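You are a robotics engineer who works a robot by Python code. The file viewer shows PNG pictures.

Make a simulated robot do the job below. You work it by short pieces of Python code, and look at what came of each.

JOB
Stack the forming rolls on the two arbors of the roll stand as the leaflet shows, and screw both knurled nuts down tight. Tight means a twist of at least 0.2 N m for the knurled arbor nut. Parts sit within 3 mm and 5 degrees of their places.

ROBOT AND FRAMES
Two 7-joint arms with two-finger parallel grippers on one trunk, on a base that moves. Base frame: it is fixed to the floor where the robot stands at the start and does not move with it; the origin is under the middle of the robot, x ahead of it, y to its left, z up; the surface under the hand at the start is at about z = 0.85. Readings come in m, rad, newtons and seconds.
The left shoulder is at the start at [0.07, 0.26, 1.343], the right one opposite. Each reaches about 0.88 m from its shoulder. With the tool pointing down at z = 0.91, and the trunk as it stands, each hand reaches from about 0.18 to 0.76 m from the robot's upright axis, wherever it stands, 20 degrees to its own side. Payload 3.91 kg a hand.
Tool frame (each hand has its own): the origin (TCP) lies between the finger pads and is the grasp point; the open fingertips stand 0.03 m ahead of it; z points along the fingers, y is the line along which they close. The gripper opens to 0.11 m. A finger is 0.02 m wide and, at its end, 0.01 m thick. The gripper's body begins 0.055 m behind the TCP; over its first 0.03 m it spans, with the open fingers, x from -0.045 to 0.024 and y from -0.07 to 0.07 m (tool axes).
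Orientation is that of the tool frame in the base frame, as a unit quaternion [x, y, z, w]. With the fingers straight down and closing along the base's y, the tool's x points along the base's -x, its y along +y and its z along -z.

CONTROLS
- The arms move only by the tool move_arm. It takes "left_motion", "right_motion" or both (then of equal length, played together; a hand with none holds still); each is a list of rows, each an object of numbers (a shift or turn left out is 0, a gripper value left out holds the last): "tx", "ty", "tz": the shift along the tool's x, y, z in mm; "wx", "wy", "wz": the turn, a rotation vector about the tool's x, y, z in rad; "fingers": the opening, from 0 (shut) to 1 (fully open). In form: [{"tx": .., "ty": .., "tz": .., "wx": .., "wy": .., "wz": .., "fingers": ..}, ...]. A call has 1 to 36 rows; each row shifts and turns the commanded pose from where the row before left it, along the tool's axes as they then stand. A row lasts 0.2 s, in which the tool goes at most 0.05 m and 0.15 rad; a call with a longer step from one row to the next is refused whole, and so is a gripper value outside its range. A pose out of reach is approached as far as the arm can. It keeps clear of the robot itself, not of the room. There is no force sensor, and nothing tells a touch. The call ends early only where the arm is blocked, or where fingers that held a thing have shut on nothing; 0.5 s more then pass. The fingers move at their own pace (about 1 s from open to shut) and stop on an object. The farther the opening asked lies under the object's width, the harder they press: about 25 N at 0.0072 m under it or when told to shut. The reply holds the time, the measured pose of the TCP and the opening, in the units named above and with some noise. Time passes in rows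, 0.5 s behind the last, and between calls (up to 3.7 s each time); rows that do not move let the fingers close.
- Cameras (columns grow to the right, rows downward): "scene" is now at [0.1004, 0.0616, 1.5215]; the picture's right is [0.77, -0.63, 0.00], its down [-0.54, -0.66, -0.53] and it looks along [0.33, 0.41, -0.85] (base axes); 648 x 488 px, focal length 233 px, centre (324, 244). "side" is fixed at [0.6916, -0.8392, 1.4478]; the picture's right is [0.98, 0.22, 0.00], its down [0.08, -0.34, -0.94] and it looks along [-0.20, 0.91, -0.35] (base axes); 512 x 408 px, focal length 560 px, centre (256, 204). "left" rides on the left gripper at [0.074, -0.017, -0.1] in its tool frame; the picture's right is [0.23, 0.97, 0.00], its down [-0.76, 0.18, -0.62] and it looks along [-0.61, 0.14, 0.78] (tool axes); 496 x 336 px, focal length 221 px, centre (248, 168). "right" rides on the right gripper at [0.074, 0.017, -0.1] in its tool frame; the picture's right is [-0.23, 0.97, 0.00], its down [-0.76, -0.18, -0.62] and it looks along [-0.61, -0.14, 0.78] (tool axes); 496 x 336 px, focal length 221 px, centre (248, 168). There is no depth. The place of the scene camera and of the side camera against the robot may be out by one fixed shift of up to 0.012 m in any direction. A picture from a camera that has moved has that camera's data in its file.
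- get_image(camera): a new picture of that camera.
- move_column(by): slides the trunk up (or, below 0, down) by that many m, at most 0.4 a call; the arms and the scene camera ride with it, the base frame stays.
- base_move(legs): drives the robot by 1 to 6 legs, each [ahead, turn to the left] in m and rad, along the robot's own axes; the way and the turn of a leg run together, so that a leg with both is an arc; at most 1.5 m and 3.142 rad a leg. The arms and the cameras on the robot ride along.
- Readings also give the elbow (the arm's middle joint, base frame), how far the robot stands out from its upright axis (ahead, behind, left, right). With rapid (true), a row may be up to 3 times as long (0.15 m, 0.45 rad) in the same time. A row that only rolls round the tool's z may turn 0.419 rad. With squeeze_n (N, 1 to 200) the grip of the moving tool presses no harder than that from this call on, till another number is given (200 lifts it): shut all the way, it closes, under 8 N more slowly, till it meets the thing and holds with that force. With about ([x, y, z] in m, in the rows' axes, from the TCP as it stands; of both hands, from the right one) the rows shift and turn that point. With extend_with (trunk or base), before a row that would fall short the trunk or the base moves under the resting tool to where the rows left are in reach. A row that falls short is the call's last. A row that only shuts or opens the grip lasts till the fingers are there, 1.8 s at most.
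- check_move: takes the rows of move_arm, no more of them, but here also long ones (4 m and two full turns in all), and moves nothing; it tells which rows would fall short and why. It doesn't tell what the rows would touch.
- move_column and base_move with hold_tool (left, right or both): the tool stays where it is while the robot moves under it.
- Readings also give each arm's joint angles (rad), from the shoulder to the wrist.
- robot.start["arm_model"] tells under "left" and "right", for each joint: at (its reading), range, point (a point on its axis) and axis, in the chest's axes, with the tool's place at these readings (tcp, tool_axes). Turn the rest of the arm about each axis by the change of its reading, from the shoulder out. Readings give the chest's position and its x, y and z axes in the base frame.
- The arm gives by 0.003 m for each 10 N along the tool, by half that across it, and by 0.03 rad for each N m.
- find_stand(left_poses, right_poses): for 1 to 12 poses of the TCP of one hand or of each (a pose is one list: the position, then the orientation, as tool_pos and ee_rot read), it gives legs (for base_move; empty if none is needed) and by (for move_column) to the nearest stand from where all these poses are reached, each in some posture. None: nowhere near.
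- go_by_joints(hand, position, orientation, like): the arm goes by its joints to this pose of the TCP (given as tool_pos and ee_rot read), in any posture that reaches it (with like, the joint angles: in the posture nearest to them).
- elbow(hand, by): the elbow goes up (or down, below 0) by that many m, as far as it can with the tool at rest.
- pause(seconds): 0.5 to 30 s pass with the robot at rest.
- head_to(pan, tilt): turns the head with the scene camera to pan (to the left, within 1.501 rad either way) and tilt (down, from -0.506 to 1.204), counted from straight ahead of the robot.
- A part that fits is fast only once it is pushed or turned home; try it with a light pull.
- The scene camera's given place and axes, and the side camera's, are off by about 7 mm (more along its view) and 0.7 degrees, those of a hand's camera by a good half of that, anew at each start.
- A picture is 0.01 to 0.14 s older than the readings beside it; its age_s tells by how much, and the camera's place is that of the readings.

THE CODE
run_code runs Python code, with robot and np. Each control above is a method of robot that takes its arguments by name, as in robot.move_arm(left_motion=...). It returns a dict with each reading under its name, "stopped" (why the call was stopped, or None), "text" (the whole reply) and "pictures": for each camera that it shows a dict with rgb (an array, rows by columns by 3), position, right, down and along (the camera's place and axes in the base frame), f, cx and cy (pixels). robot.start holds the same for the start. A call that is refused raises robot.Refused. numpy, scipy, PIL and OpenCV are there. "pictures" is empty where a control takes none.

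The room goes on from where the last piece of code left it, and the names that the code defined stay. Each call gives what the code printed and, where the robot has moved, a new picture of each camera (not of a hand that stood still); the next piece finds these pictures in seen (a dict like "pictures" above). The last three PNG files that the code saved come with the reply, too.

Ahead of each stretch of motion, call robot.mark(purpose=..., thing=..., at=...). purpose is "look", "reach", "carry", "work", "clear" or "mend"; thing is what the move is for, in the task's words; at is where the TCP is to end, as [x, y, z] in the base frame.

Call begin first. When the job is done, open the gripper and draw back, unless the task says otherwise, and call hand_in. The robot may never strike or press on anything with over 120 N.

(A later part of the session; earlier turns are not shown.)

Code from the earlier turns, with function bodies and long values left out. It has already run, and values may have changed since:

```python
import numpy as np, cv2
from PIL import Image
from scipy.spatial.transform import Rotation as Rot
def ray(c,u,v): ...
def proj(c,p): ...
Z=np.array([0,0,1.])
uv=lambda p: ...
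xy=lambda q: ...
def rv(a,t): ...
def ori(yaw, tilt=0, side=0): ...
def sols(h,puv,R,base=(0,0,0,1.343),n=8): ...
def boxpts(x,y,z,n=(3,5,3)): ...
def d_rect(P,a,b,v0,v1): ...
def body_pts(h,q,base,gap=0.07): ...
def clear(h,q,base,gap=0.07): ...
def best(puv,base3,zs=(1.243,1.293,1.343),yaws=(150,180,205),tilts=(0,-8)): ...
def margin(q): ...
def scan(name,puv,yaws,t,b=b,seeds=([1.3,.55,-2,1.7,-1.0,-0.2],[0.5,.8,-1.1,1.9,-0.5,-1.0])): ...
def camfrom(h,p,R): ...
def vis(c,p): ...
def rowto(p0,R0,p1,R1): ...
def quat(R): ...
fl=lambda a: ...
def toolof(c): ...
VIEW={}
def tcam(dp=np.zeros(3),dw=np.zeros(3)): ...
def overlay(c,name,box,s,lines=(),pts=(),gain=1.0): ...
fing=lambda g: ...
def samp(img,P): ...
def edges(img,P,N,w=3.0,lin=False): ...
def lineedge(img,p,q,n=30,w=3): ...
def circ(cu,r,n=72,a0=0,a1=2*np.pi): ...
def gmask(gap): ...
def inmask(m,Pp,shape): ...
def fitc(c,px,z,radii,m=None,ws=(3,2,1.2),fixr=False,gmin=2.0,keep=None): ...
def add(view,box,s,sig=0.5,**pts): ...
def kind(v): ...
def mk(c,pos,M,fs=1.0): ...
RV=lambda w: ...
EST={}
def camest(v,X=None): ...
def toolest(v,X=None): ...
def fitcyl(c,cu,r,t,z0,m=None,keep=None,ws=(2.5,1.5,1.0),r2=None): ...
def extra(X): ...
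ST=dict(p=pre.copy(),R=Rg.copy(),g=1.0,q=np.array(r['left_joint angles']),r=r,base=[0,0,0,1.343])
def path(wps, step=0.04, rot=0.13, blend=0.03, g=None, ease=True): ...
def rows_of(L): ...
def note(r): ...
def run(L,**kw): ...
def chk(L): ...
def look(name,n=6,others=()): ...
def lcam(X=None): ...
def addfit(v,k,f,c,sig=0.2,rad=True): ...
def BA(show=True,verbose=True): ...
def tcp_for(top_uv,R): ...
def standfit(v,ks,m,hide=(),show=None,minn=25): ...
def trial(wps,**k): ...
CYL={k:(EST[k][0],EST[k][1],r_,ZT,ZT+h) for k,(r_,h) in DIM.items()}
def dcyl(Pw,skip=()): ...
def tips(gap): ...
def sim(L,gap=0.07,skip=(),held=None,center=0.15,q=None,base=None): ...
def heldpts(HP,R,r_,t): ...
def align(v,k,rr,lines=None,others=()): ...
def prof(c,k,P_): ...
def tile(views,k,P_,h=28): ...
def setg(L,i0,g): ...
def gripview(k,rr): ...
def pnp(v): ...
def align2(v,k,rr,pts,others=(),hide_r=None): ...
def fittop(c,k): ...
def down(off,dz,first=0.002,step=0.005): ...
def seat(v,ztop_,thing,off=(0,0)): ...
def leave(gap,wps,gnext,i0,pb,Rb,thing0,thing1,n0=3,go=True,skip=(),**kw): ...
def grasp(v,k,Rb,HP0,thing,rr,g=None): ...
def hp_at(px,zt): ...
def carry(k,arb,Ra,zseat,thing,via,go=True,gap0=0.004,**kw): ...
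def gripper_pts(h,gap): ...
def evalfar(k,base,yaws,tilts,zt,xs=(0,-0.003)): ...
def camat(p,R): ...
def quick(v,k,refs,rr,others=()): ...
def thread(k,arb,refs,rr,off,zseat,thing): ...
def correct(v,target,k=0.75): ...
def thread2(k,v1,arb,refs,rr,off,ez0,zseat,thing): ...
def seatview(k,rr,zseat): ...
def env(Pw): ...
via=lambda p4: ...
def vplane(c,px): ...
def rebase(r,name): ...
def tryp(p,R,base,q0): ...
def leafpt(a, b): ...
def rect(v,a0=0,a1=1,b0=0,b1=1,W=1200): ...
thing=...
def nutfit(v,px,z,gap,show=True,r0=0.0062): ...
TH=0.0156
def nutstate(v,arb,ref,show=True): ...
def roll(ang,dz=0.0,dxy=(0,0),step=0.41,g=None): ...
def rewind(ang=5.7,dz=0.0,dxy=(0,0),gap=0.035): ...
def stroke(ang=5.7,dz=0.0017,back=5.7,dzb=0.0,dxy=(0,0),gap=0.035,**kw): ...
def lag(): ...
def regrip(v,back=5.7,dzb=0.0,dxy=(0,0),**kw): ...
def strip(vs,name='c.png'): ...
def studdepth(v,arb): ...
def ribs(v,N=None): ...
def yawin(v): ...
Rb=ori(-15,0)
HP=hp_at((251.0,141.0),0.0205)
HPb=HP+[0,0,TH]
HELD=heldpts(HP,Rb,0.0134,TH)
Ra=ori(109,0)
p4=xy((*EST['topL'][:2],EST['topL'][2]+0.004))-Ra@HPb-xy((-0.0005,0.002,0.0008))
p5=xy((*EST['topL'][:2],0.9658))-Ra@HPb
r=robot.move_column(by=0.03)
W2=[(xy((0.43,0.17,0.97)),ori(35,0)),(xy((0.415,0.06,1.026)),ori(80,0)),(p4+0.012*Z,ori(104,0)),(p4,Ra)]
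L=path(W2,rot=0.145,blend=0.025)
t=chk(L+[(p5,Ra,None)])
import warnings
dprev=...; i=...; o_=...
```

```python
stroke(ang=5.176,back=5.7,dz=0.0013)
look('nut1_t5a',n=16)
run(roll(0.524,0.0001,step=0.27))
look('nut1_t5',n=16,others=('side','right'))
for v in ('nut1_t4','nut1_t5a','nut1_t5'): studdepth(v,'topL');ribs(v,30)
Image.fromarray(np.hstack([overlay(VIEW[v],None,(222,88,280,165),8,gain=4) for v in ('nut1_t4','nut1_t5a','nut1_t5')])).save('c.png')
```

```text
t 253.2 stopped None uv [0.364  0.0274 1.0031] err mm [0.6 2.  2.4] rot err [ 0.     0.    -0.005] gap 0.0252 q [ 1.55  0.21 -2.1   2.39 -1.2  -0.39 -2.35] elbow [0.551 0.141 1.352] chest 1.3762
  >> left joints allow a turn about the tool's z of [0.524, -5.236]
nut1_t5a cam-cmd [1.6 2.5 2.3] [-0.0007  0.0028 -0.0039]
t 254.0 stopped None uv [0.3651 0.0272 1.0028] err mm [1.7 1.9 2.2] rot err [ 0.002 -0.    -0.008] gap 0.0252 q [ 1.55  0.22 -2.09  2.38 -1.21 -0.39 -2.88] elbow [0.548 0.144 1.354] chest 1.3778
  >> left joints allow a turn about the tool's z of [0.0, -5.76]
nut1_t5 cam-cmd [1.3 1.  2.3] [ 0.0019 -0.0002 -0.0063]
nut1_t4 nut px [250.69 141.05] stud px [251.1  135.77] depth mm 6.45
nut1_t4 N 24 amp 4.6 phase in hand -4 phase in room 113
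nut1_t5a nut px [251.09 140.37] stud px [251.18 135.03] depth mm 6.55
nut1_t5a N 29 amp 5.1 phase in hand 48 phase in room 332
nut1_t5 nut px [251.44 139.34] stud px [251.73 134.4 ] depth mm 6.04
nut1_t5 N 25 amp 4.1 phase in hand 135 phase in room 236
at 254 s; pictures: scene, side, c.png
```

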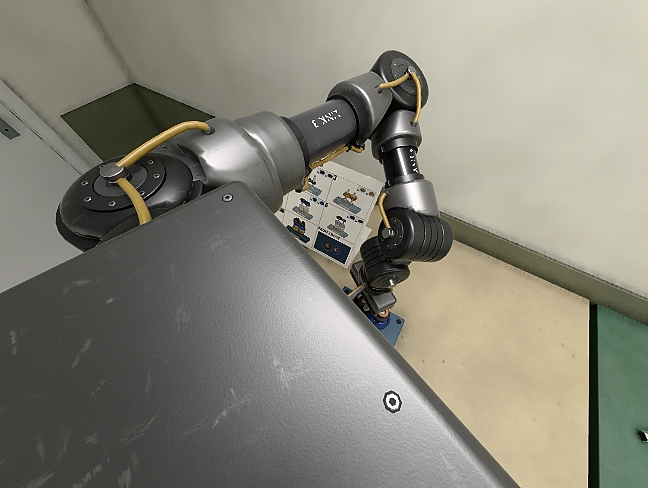

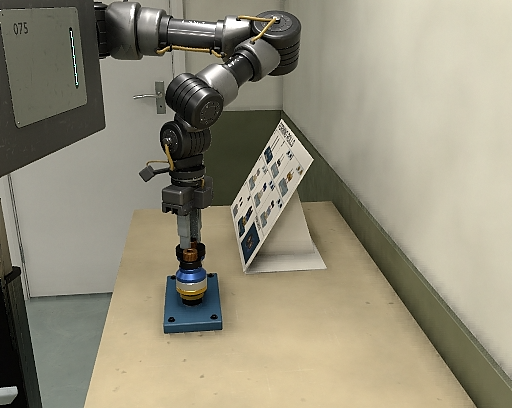

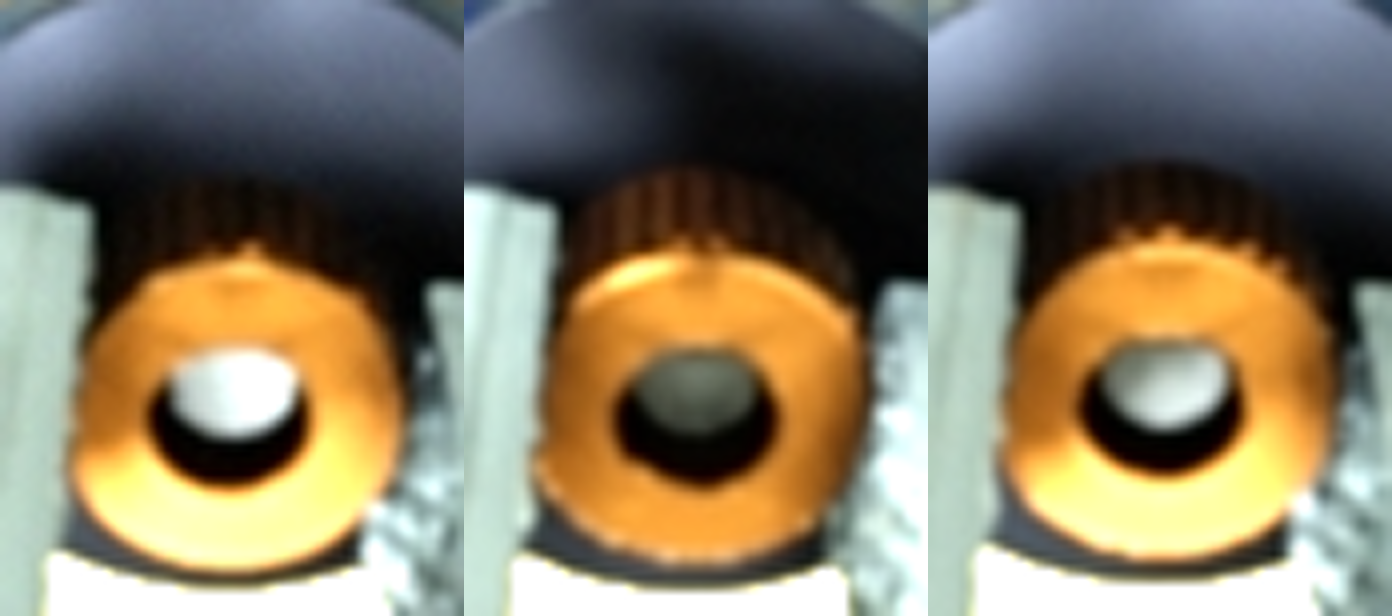

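```python
def heights(v):
    c=camest(v);m=gmask(VIEW[v]['gapv']);out=[];Ls=[]
    for arb in ('topL','topR'):
        z=0.9822;f=fitc(c,proj(c,xy((*EST[arb][:2],z))),z,(0.0064,),m,keep=lambda Pp,i:Pp[:,1]>Pp[:,1].mean()-3,fixr=True)
        o,d=ray(c,*f['px']);a=xy(EST[arb]);s_=((a-o)[:2]@d[:2])/(d[:2]@d[:2]);P=o+s_*d;out.append((uv(P)-(*EST[arb][:2],0.9658+TH))*1000);Ls+=f['lines']
    print(v,np.round(out,1).tolist());return Ls
for v in ('nut1_t1','nut1_t2','nut1_t3','nut1_t4','nut1_t5a','nut1_t5'):
    try: Ls=heights(v)
    except Exception as e: print(v,e)
overlay(camest('nut1_t5'),'a.png',(140,40,320,200),6,Ls,gain=1.8)
Image.fromarray(np.hstack([overlay(VIEW[v+'_side'],None,(175,230,205,270),14,gain=1.8) for v in ('nut1_t2','nut1_t3','nut1_t4','nut1_t5')])).save('b.png')
```

```text
nut1_t1 [[-0.2, -0.6, 8.2], [-0.2, -0.2, 2.2]]
nut1_t2 [[-0.1, -0.4, 7.9], [-0.1, -0.1, 3.1]]
nut1_t3 [[-0.1, -0.2, 4.4], [-0.1, -0.1, 1.4]]
nut1_t4 [[0.0, 0.1, 3.7], [0.6, 0.5, 2.3]]
nut1_t5a [[-0.0, 0.1, 3.0], [0.1, 0.2, 1.9]]
nut1_t5 [[0.0, 0.0, 2.4], [0.2, 0.2, 2.0]]
at 254 s; pictures: a.png, b.png
```

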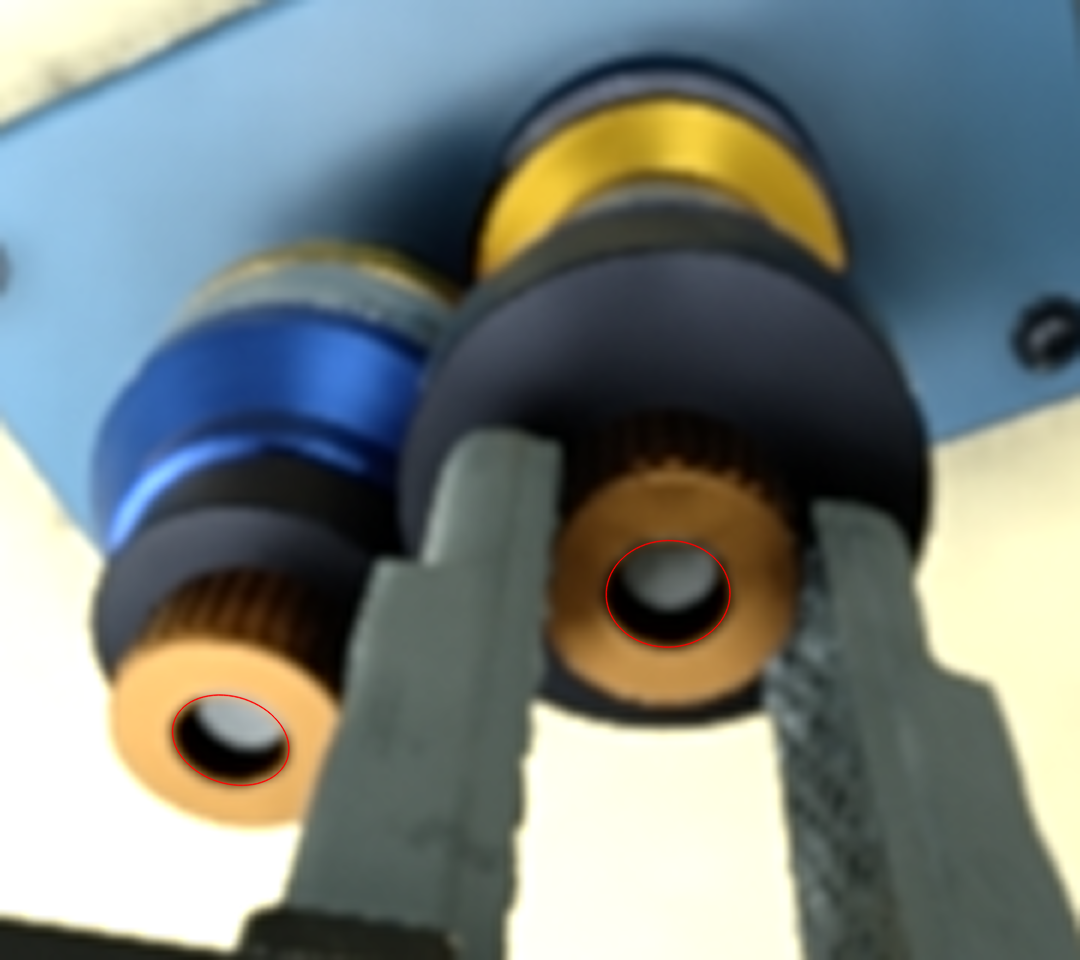

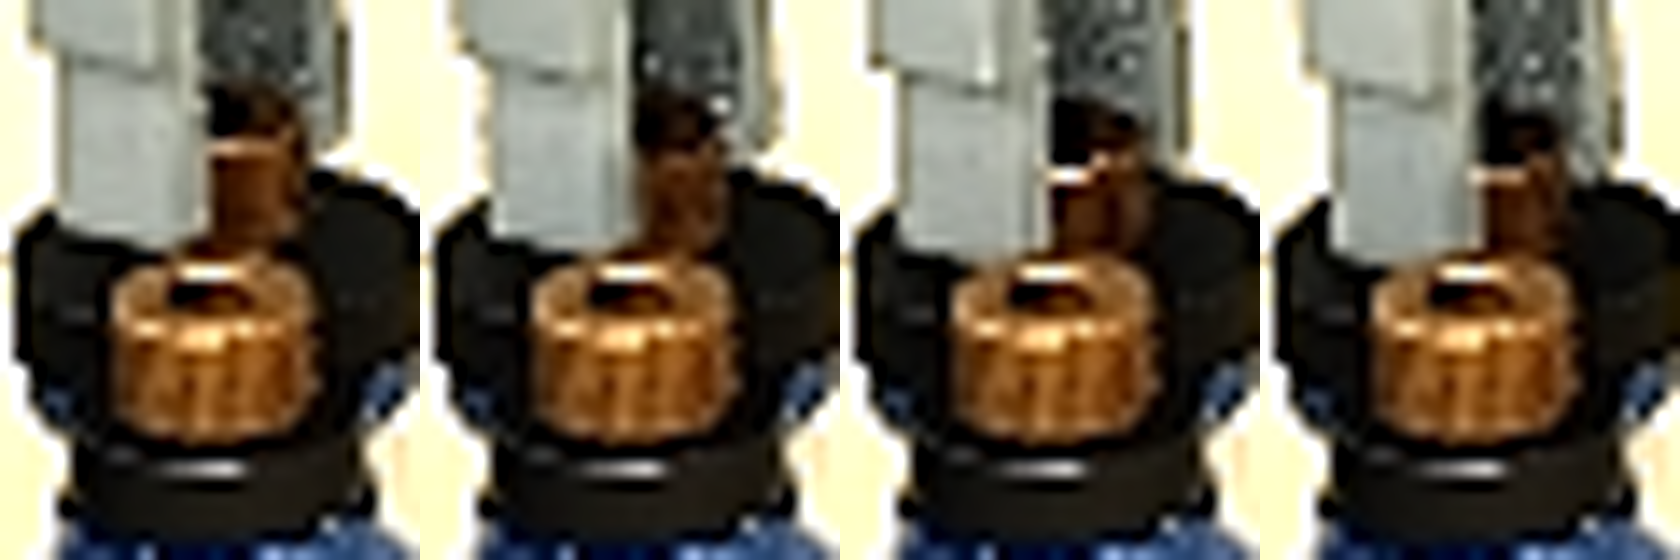

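```python
run([(ST['p'],ST['R'],0.035/0.11)]);look('nut1_o5',n=12)
def imgrot(v1,v2):
    # turn of the hand about its z between two views, from features on the stand
    g=lambda v:cv2.cvtColor(np.clip(VIEW[v]['rgb'],0,255).astype(np.uint8),cv2.COLOR_RGB2GRAY)
    m=cv2.erode((gmask(VIEW[v1]['gapv'])&gmask(VIEW[v2]['gapv'])).astype(np.uint8),np.ones((25,25),np.uint8))
    a=cv2.goodFeaturesToTrack(g(v1),80,0.03,6,mask=m);b,st,_=cv2.calcOpticalFlowPyrLK(g(v1),g(v2),a,None,winSize=(13,13),maxLevel=1);a=a[st[:,0]>0,0];b=b[st[:,0]>0,0]
    A=np.array([ray(lcam(),*x)[1] for x in a]);B=np.array([ray(lcam(),*x)[1] for x in b]);A/=np.linalg.norm(A,axis=1)[:,None];B/=np.linalg.norm(B,axis=1)[:,None]
    return Rot.align_vectors(A,B)[0].as_rotvec(),len(a)
print('spring back left',imgrot('nut1_t5','nut1_o5'),VIEW['nut1_o5']['q']-VIEW['nut1_t5']['q'],'right',imgrot('nut2_t6','nut2_open'))
heights('nut1_o5');studdepth('nut1_o5','topL');ribs('nut1_o5',30)
L=roll(-2.4);run(L+[(*L[-1][:2],0.0)]);look('nut1_g6',n=12)
run(roll(1.152,0.0002,step=0.3));look('nut1_t6',n=12,others=('side','right'))
for v in ('nut1_g6','nut1_t6'): studdepth(v,'topL');ribs(v,30);heights(v)
strip(['nut1_o5','nut1_g6','nut1_t6'])
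```

```text
t 254.8 stopped None uv [0.364  0.0277 1.0018] err mm [0.6 2.4 1.2] rot err [0.    0.    0.005] gap 0.0344 q [ 1.54  0.22 -2.09  2.38 -1.21 -0.39 -2.89] elbow [0.548 0.144 1.354] chest 1.3778
  >> left joints allow a turn about the tool's z of [0.0, -5.76]
nut1_o5 cam-cmd [0.4 1.2 1.6] [-0.0003  0.0003  0.0047]
spring back left (array([-0.0008,  0.0033,  0.0075]), 62) [-0.001  0.     0.     0.002  0.     0.    -0.008] right (array([-0.0066,  0.0008, -0.0017]), 25)
nut1_o5 [[-0.1, -0.4, 1.2], [0.0, 0.0, 0.8]]
nut1_o5 nut px [250.66 140.66] stud px [250.6  135.83] depth mm 5.81
nut1_o5 N 26 amp 7.0 phase in hand -152 phase in room 328
t 256.9 stopped None uv [0.3625 0.0279 1.0029] err mm [-0.9  2.6  2.3] rot err [0.003 0.001 0.002] gap 0.0261 q [ 1.59  0.19 -2.14  2.39 -1.15 -0.4  -0.48] elbow [0.547 0.133 1.364] chest 1.3762
  >> left joints allow a turn about the tool's z of [2.443, -3.491]
nut1_g6 cam-cmd [-0.6  2.6  3. ] [0.0045 0.0016 0.0027]
t 258.2 stopped None uv [0.3647 0.0267 1.002 ] err mm [1.2 1.4 1.6] rot err [0.006 0.001 0.004] gap 0.0257 q [ 1.57  0.21 -2.12  2.39 -1.17 -0.4  -1.64] elbow [0.551 0.138 1.359] chest 1.3769
  >> left joints allow a turn about the tool's z of [1.222, -4.538]
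nut1_t6 cam-cmd [0.7 1.  2.4] [0.0038 0.0011 0.003 ]
nut1_g6 nut px [251.7  137.99] stud px [251.48 134.08] depth mm 4.8
nut1_g6 N 29 amp 8.9 phase in hand -24 phase in room 287
nut1_g6 [[-0.8, -0.4, 0.9], [-0.3, -0.9, 4.2]]
nut1_t6 nut px [251.01 138.36] stud px [251.64 133.75] depth mm 5.57
nut1_t6 N 28 amp 6.1 phase in hand -147 phase in room 344
nut1_t6 [[0.9, -0.7, -1.2], [0.1, -1.7, 0.8]]
at 258 s; pictures: scene, left, side, c.png
```

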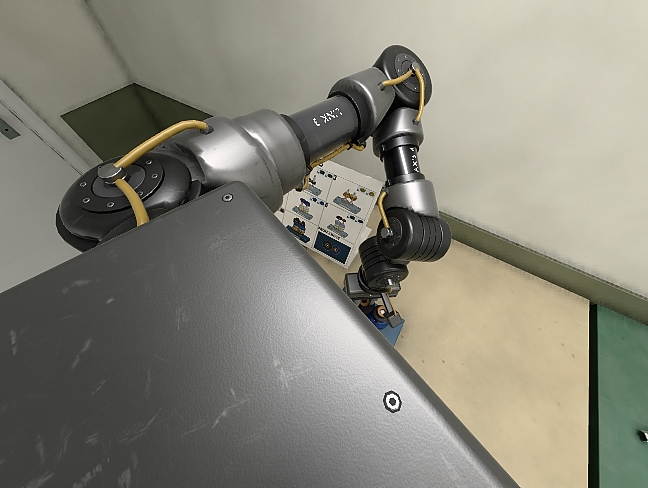

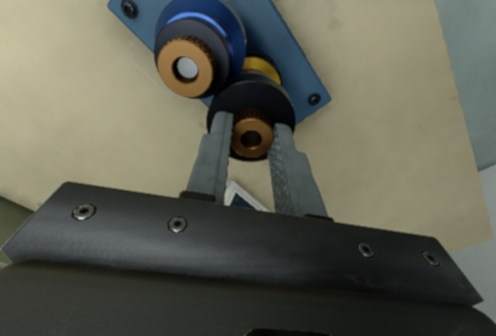

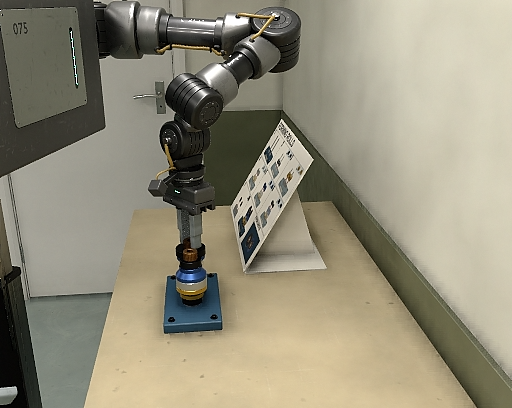

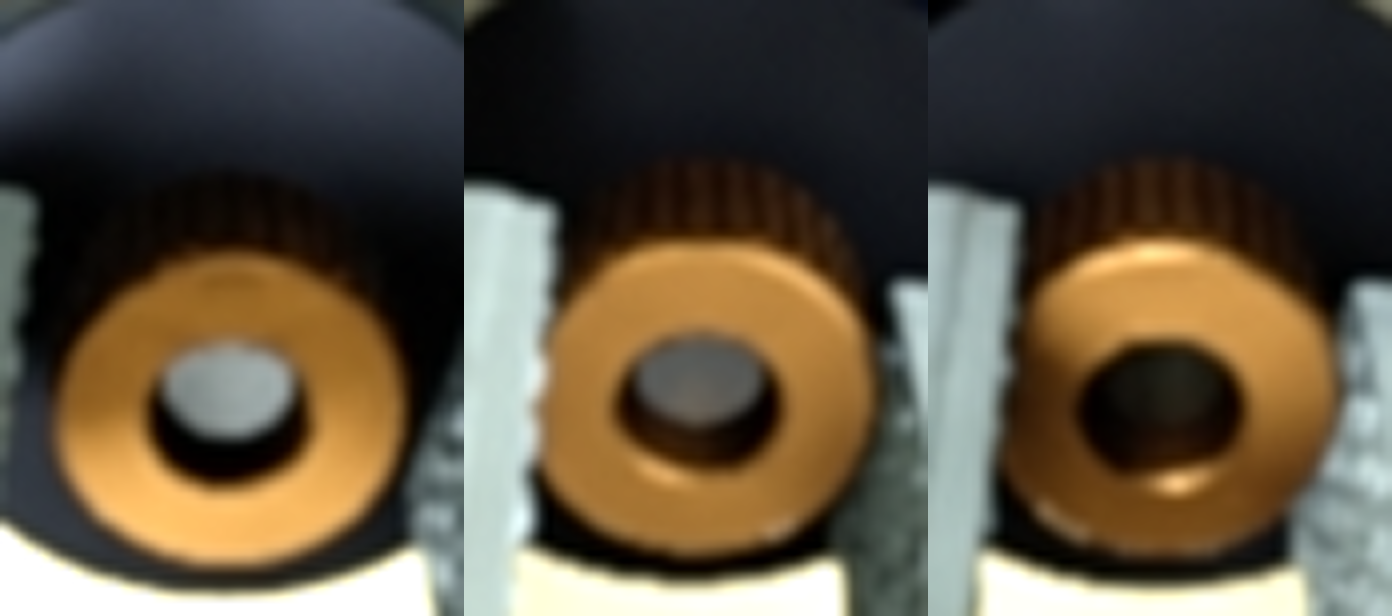

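```python
run(roll(0.105,0.0));look('nut1_t7',n=12,others=('side','right'))
for v in ('nut1_t6','nut1_t7'): ribs(v,30)
print(imgrot('nut1_t6','nut1_t7'),VIEW['nut1_t7']['q']-VIEW['nut1_t6']['q'])
Image.fromarray(np.vstack([overlay(VIEW[v],None,(222,100,280,130),16,gain=3) for v in ('nut1_t6','nut1_t7')])).save('c.png')
```

```text
t 258.8 stopped None uv [0.3646 0.0266 1.0019] err mm [1.2 1.3 1.5] rot err [ 0.004 -0.     0.001] gap 0.0257 q [ 1.56  0.21 -2.12  2.39 -1.18 -0.4  -1.74] elbow [0.549 0.139 1.357] chest 1.3769
  >> left joints allow a turn about the tool's z of [1.222, -4.712]
nut1_t7 cam-cmd [2.5 3.3 1.9] [ 0.0065 -0.001  -0.0004]
nut1_t6 N 28 amp 6.1 phase in hand -147 phase in room 344
nut1_t7 N 28 amp 6.0 phase in hand 21 phase in room 327
(array([-0.003 ,  0.0225, -0.0189]), 64) [-0.004  0.     0.003  0.001 -0.007  0.    -0.099]
at 259 s; pictures: scene, left, side, c.png
```

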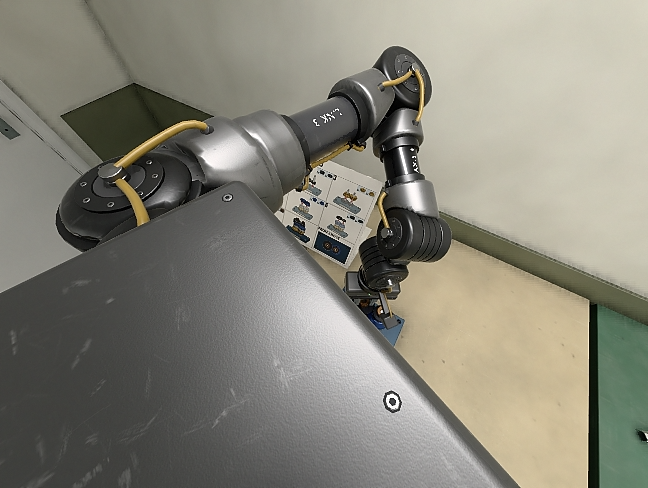

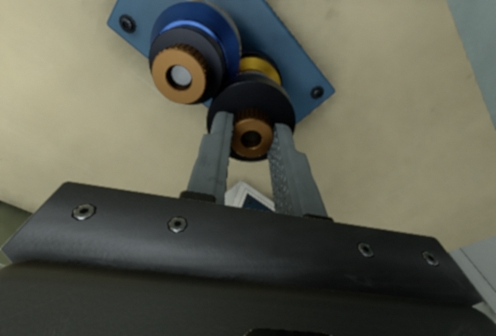

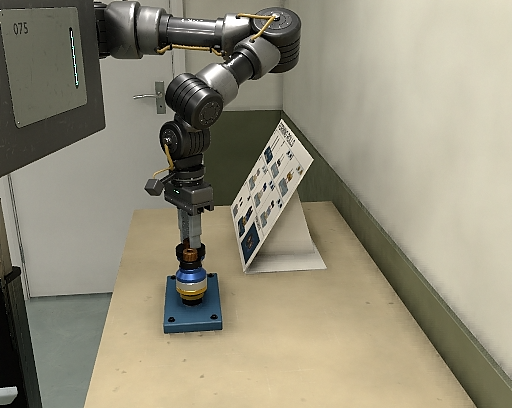

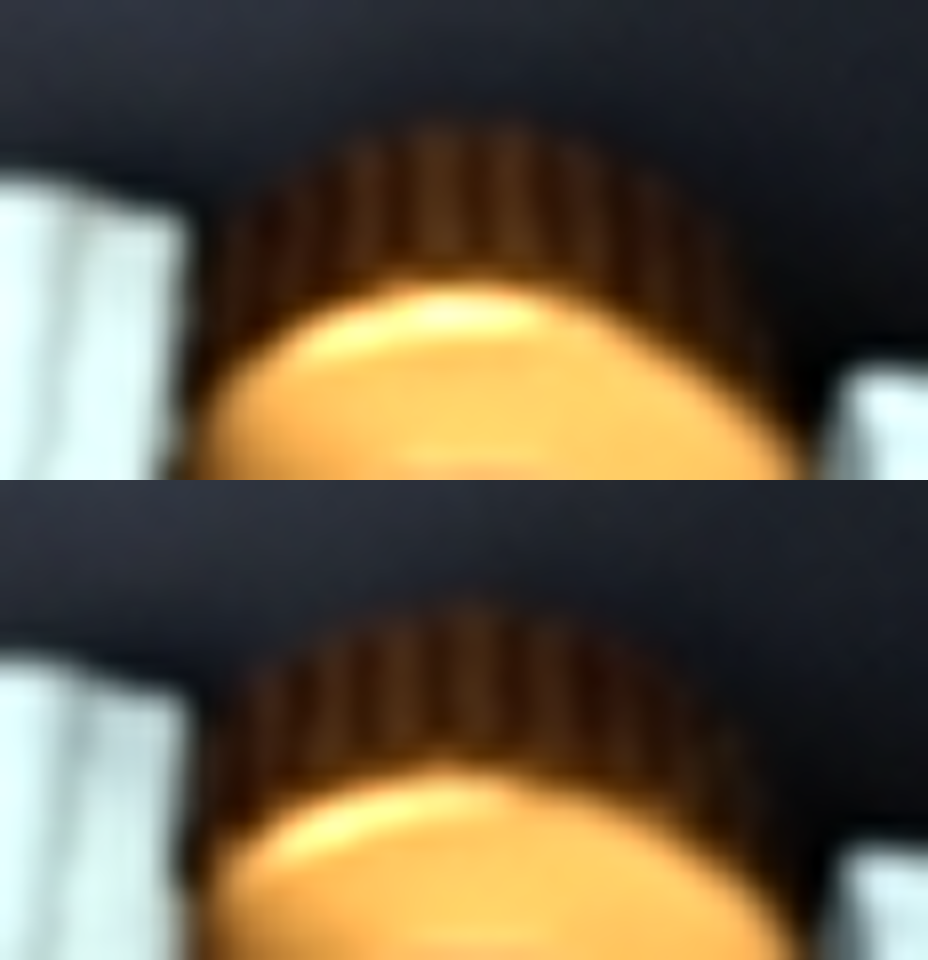

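```python
run([(ST['p']+Z*0.0038*(i+1),ST['R'],None) for i in range(2)]);look('nut1_pull',n=12,others=('side','right'))
for v in ('nut1_t7','nut1_pull'): studdepth(v,'topL');heights(v)
Image.fromarray(np.hstack([overlay(VIEW[v],None,(140,0,340,190),4,gain=1.6) for v in ('nut1_t7','nut1_pull')])).save('c.png')
```

```text
t 259.3 stopped None uv [0.3646 0.0266 1.0021] err mm [ 1.2  1.3 -5.9] rot err [0.004 0.002 0.006] gap 0.0257 q [ 1.56  0.21 -2.12  2.39 -1.18 -0.4  -1.74] elbow [0.549 0.139 1.357] chest 1.3766
  >> left joints allow a turn about the tool's z of [1.222, -4.712]
nut1_pull cam-cmd [ 2.6  3.2 -5.6] [0.0045 0.0012 0.0044]
nut1_t7 nut px [250.94 138.71] stud px [251.63 133.92] depth mm 5.8
nut1_t7 [[0.8, -0.8, 1.1], [-0.0, -0.5, 3.0]]
nut1_pull nut px [250.98 138.53] stud px [251.55 133.72] depth mm 5.86
nut1_pull [[0.8, -0.8, 1.2], [-0.0, -0.5, 3.0]]
at 259 s; pictures: scene, side, c.png
```

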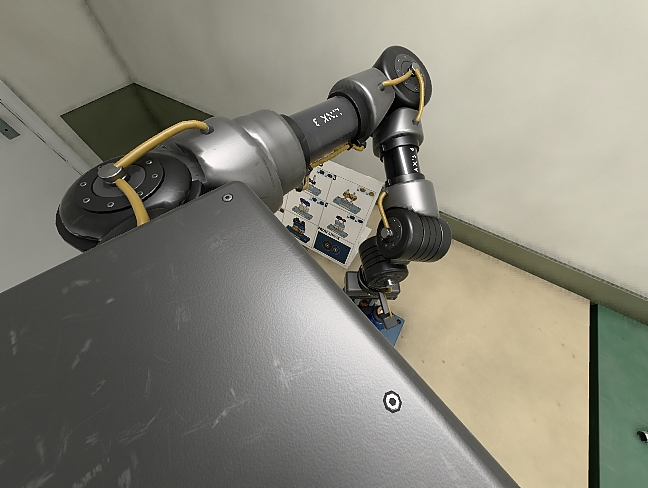

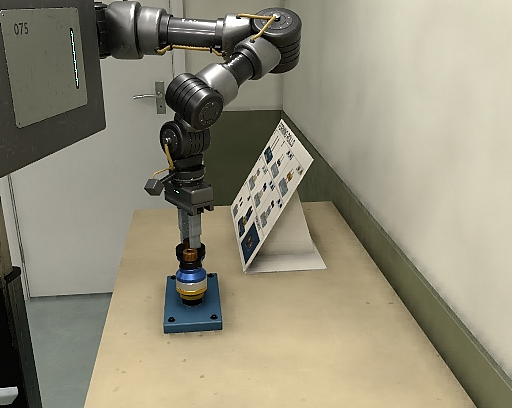

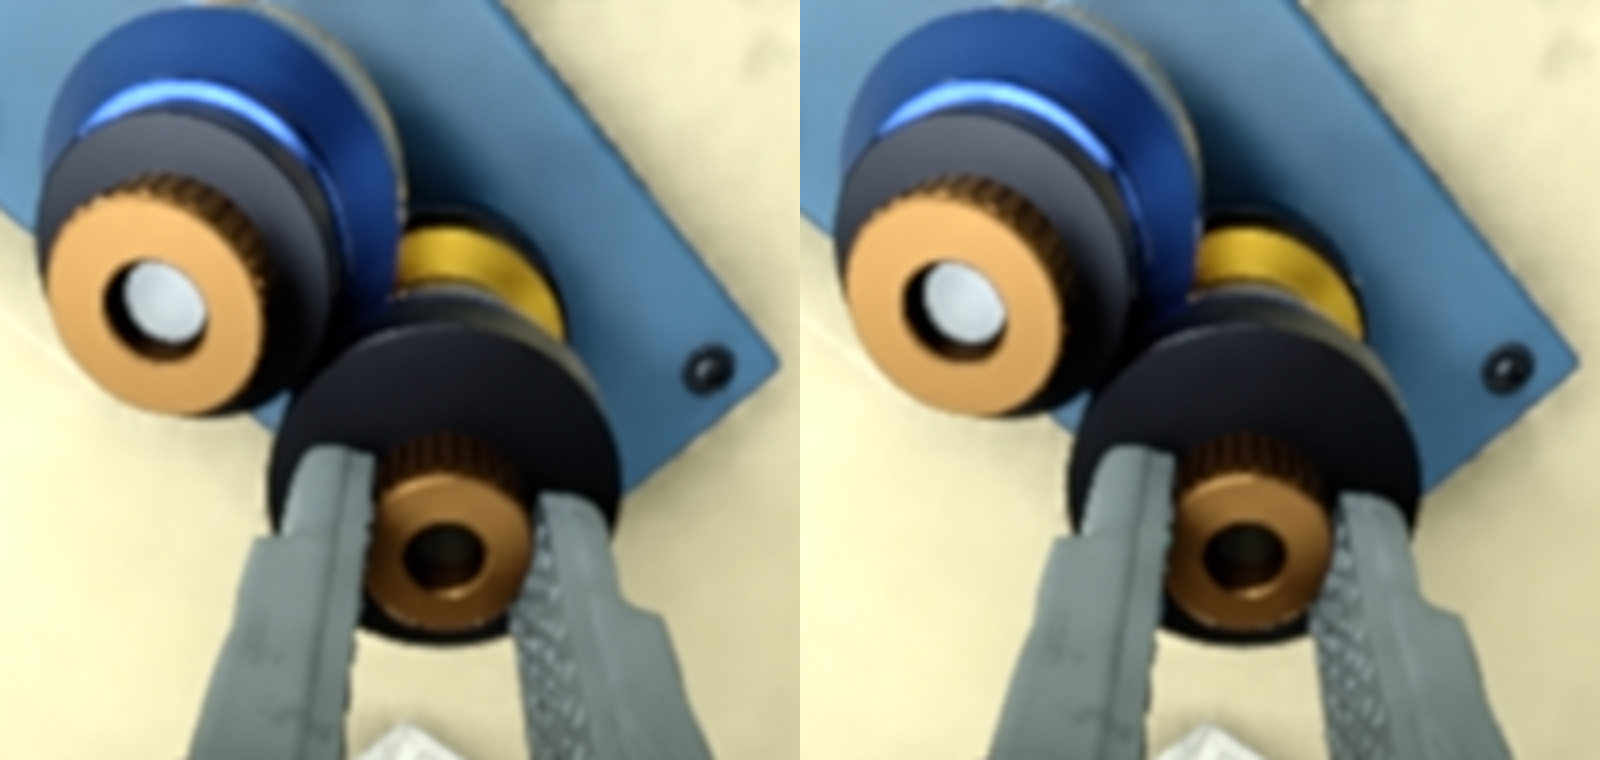

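```python
CYL['nut1']=(*EST['topL'][:2],0.0135,0.966,0.983)
p0=uv(ST['p']);R0=ST['R']
W=[(xy((p0[0],p0[1],1.032)),R0),(xy((0.37,-0.11,1.10)),R0)]
L=setg(path(W,blend=0.015),2,0.11);sim([(ST['p'],R0,0.04/0.11)]+L,0.04);t=chk(L);print(t,[uv(l[0]).round(3) for l in L])
if t=='every row is in reach':
    robot.mark(purpose='clear',thing=thing,at=fl(L[-1][0]))
    run([(ST['p'],R0,0.04/0.11)]+L)
    look('final',n=8,others=('side','right','scene'))
    Image.fromarray(np.hstack([overlay(VIEW['final_side'],None,(150,230,240,340),7,gain=1.3),overlay(VIEW['final_right'],None,(125,10,240,120),7,gain=1.3)])).save('b.png')
    overlay(VIEW['final'],'a.png',(220,60,496,280),4,gain=1.4)
    overlay(VIEW['final_scene'],'c.png',(325,275,425,355),9,gain=1.3)
```

```text
min grip-leaf, grip-wall, arm-leaf, arm-wall, margin, ok [0.182 0.384 0.202 0.193 0.084 1.   ] at [0 6 0 0 1 0] of 7 q end [ 1.87 -0.06 -1.96  2.13 -1.08  0.05 -1.7 ] {'bs2': 0.012, 'bl1': 0.012, 'nut1': 0.005, 'nut2': 0.006, 'blueN': 0.025, 'blueW': 0.025, 'arbL': 0.011, 'arbR': 0.012}
every row is in reach [array([0.363, 0.025, 1.025]), array([ 0.365, -0.   ,  1.045]), array([ 0.366, -0.032,  1.061]), array([ 0.368, -0.063,  1.076]), array([ 0.369, -0.094,  1.092]), array([ 0.37, -0.11,  1.1 ])]
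t 261.5 stopped None uv [ 0.3692 -0.1057  1.1016] err mm [-0.8  4.3  1.6] rot err [ 0.003 -0.001  0.004] gap 0.1096 q [ 1.81 -0.03 -1.88  2.14 -1.18  0.03 -1.71] elbow [0.513 0.054 1.457] chest 1.3784
  >> left joints allow a turn about the tool's z of [1.222, -4.712]
final cam-cmd [-0.5  5.2  2.7] [ 0.0015 -0.0013  0.0029]
at 261 s; pictures: scene, left, side, b.png, a.png, c.png
```

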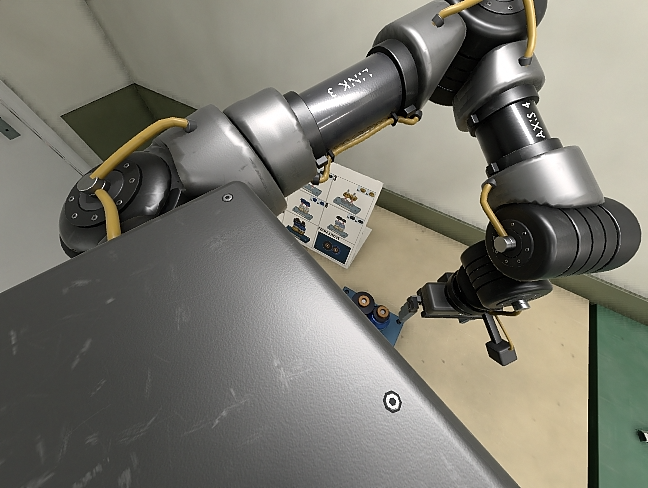

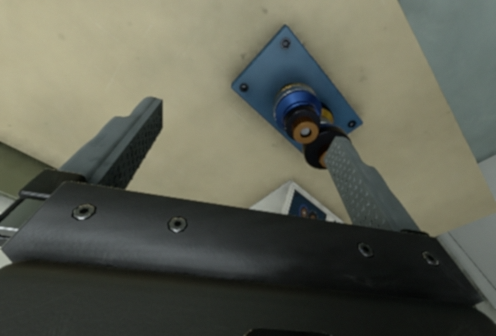

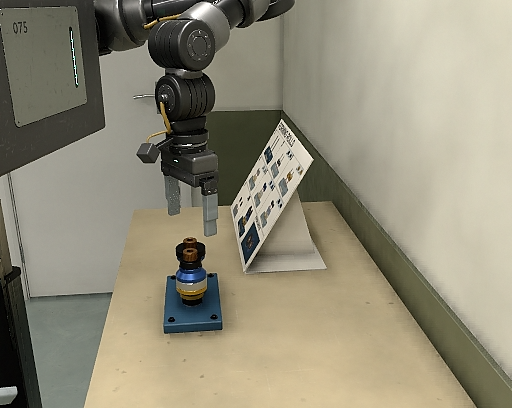

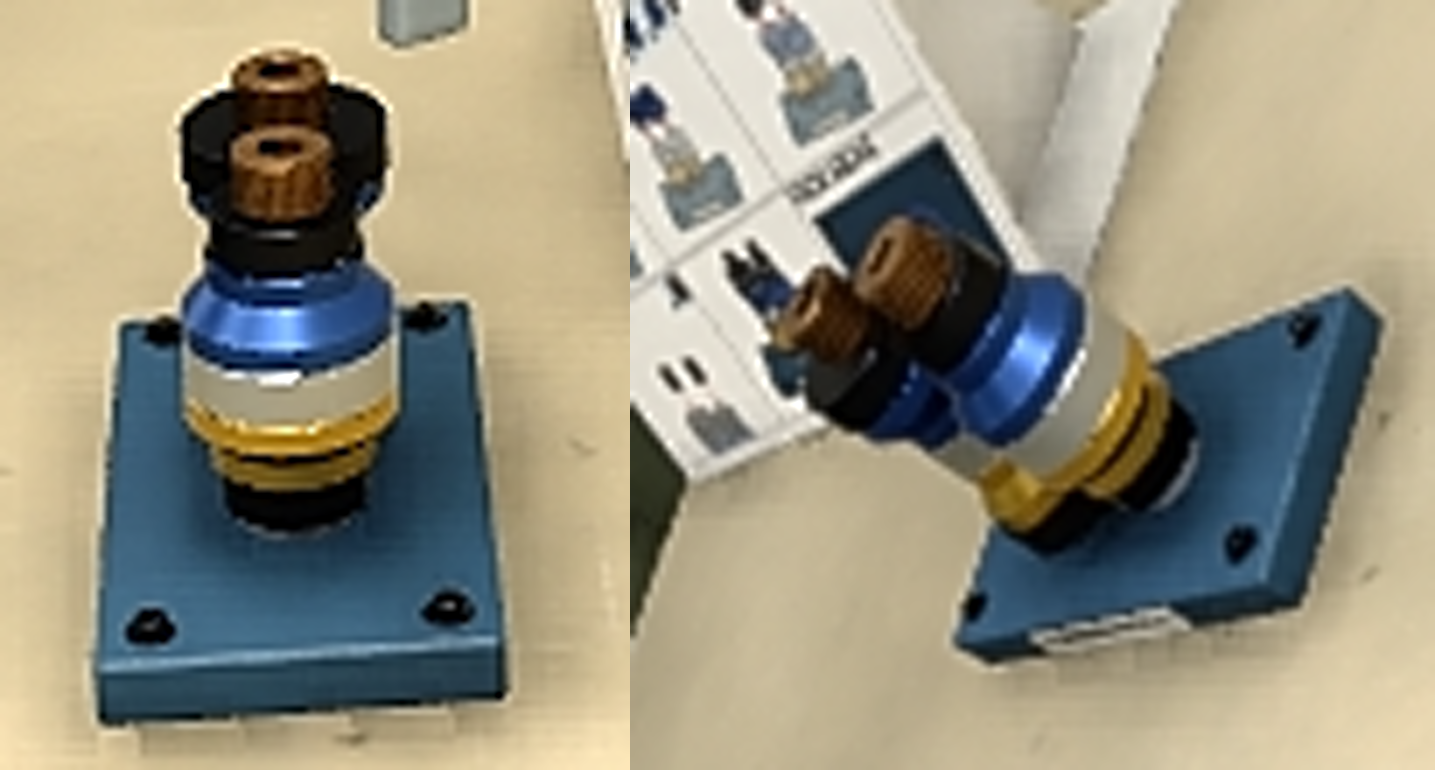

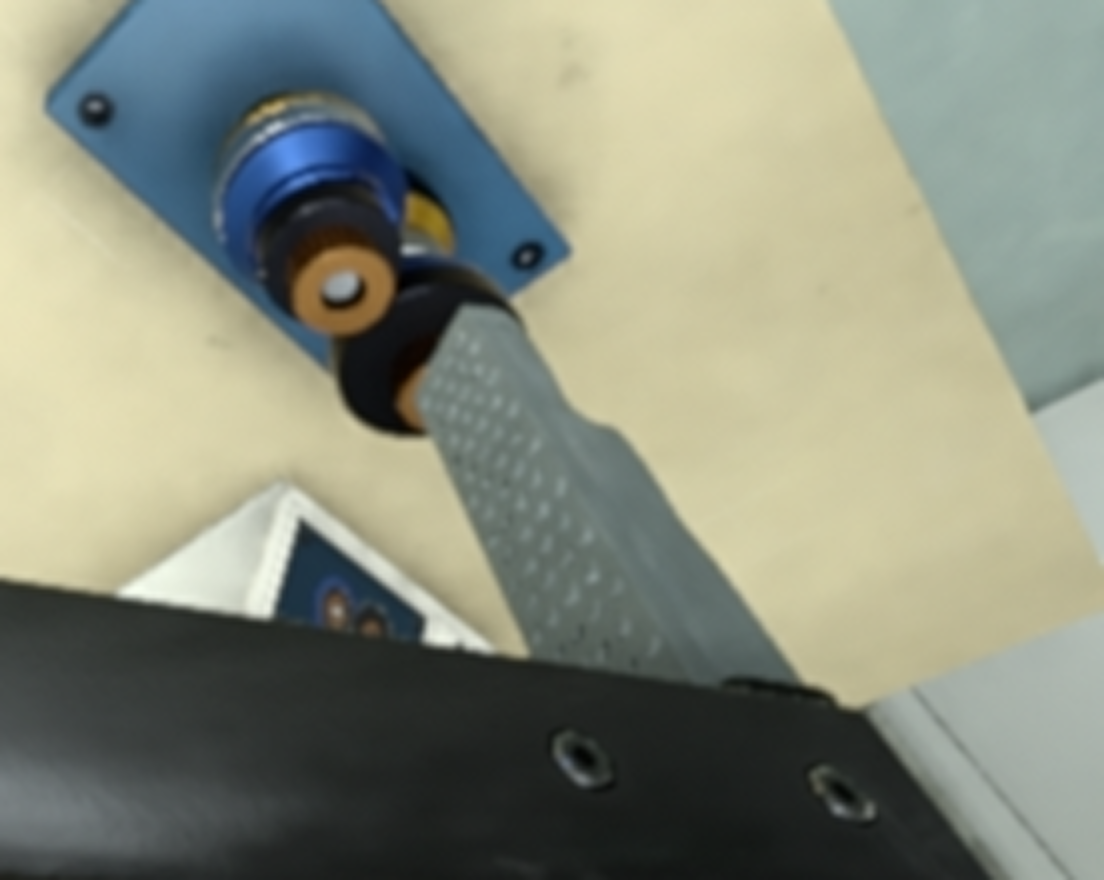

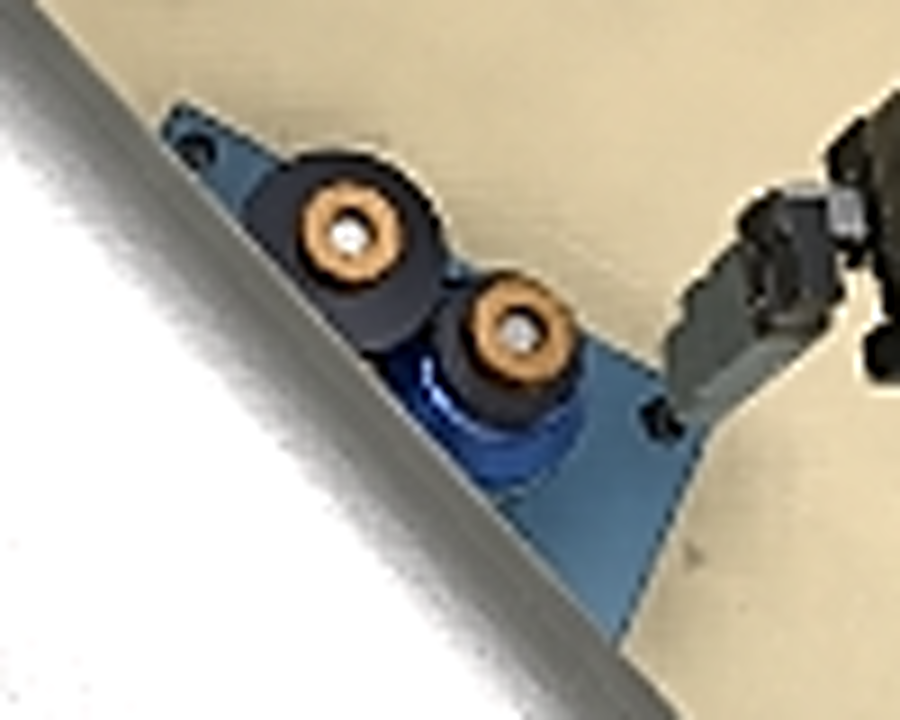

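```python
cs=camest('final_side');Ls=[]
for a,r_ in (('topL',0.0297),('topR',0.0206)):
    Ls+=[proj(cs,circ((*EST[a][:2],0.9658+0.016),0.0133,73,0,6.37)),proj(cs,circ((*EST[a][:2],0.9658),r_,73,0,6.37))]
overlay(cs,'a.png',(165,228,215,285),16,Ls,gain=2.2)
k0=[k for k in VIEW if k.endswith('_side')][0];print(k0)
g=lambda v:VIEW[v]['rgb'].astype(np.float32).mean(2)
for nm,(x0,y0,x1,y1) in {'leaflet top':(270,120,318,200),'leaflet foot':(285,235,330,275),'stand':(160,305,228,336)}.items():
    w=cv2.createHanningWindow((x1-x0,y1-y0),cv2.CV_32F);print(nm,cv2.phaseCorrelate(g(k0)[y0:y1,x0:x1].copy(),g('final_side')[y0:y1,x0:x1].copy(),w))
Image.fromarray(np.hstack([overlay(VIEW[v],None,(120,100,400,400),3) for v in (k0,'final_side')])).save('b.png')
```

```text
start_side
leaflet top ((0.028923618582680888, -0.029021771289151843), 0.9944207638967782)
leaflet foot ((0.6165852442632591, -0.024379293316631134), 0.9939196096526252)
stand ((-0.13567880246687025, 0.10373365016490688), 0.9696890635208951)
at 261 s; pictures: a.png, b.png
```

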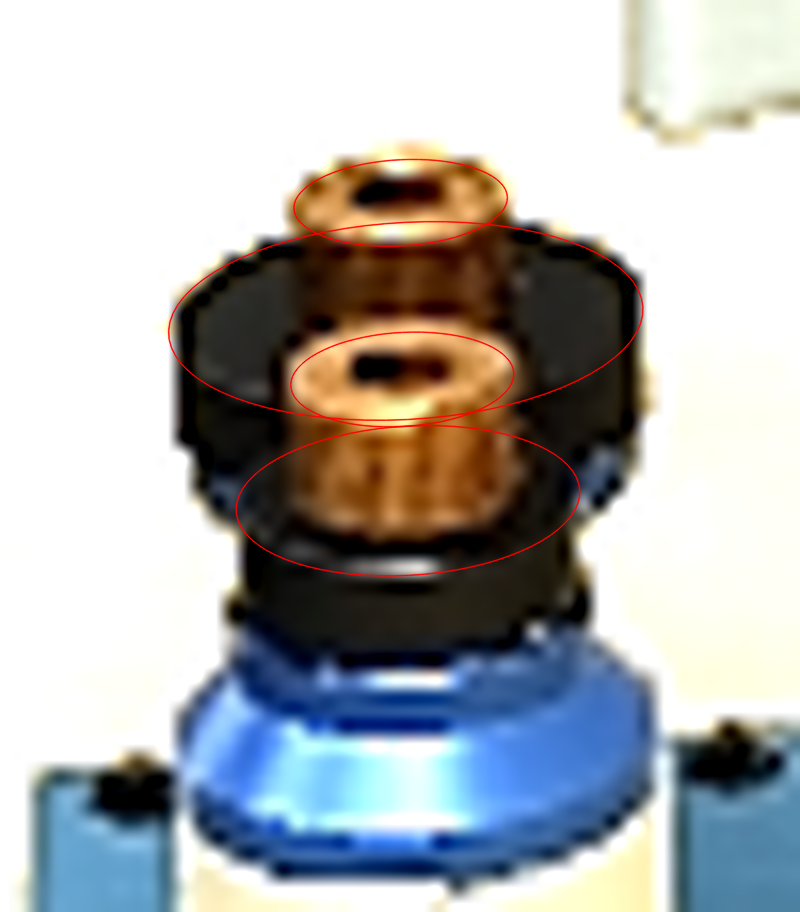

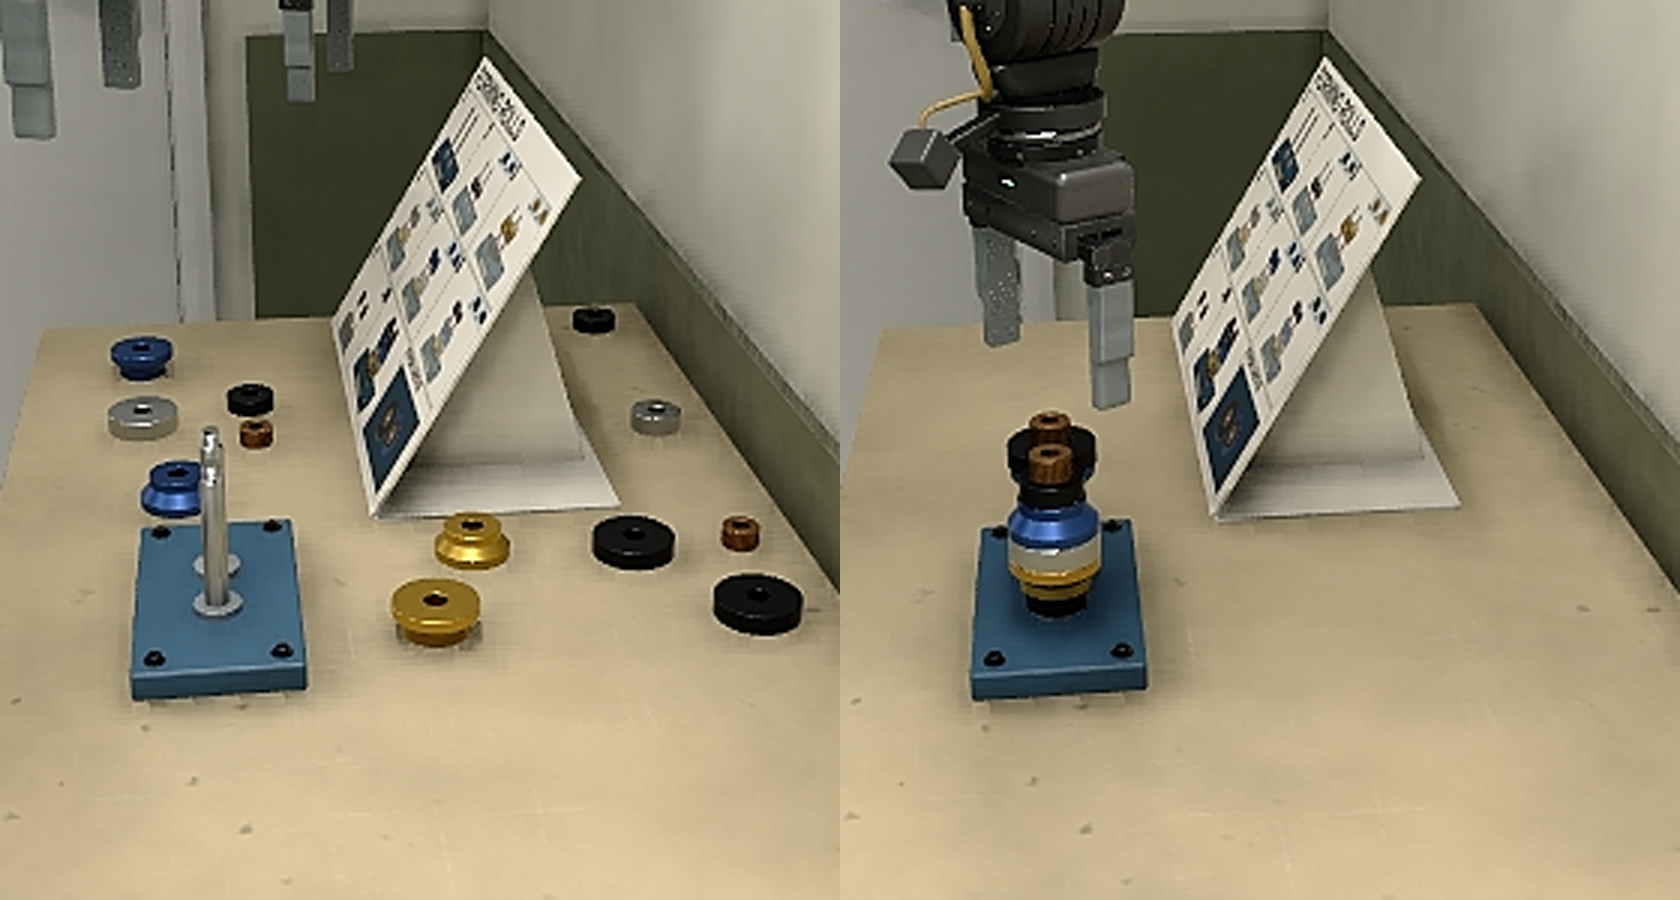

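Request:
hand_in()

```text
Handed in.
```

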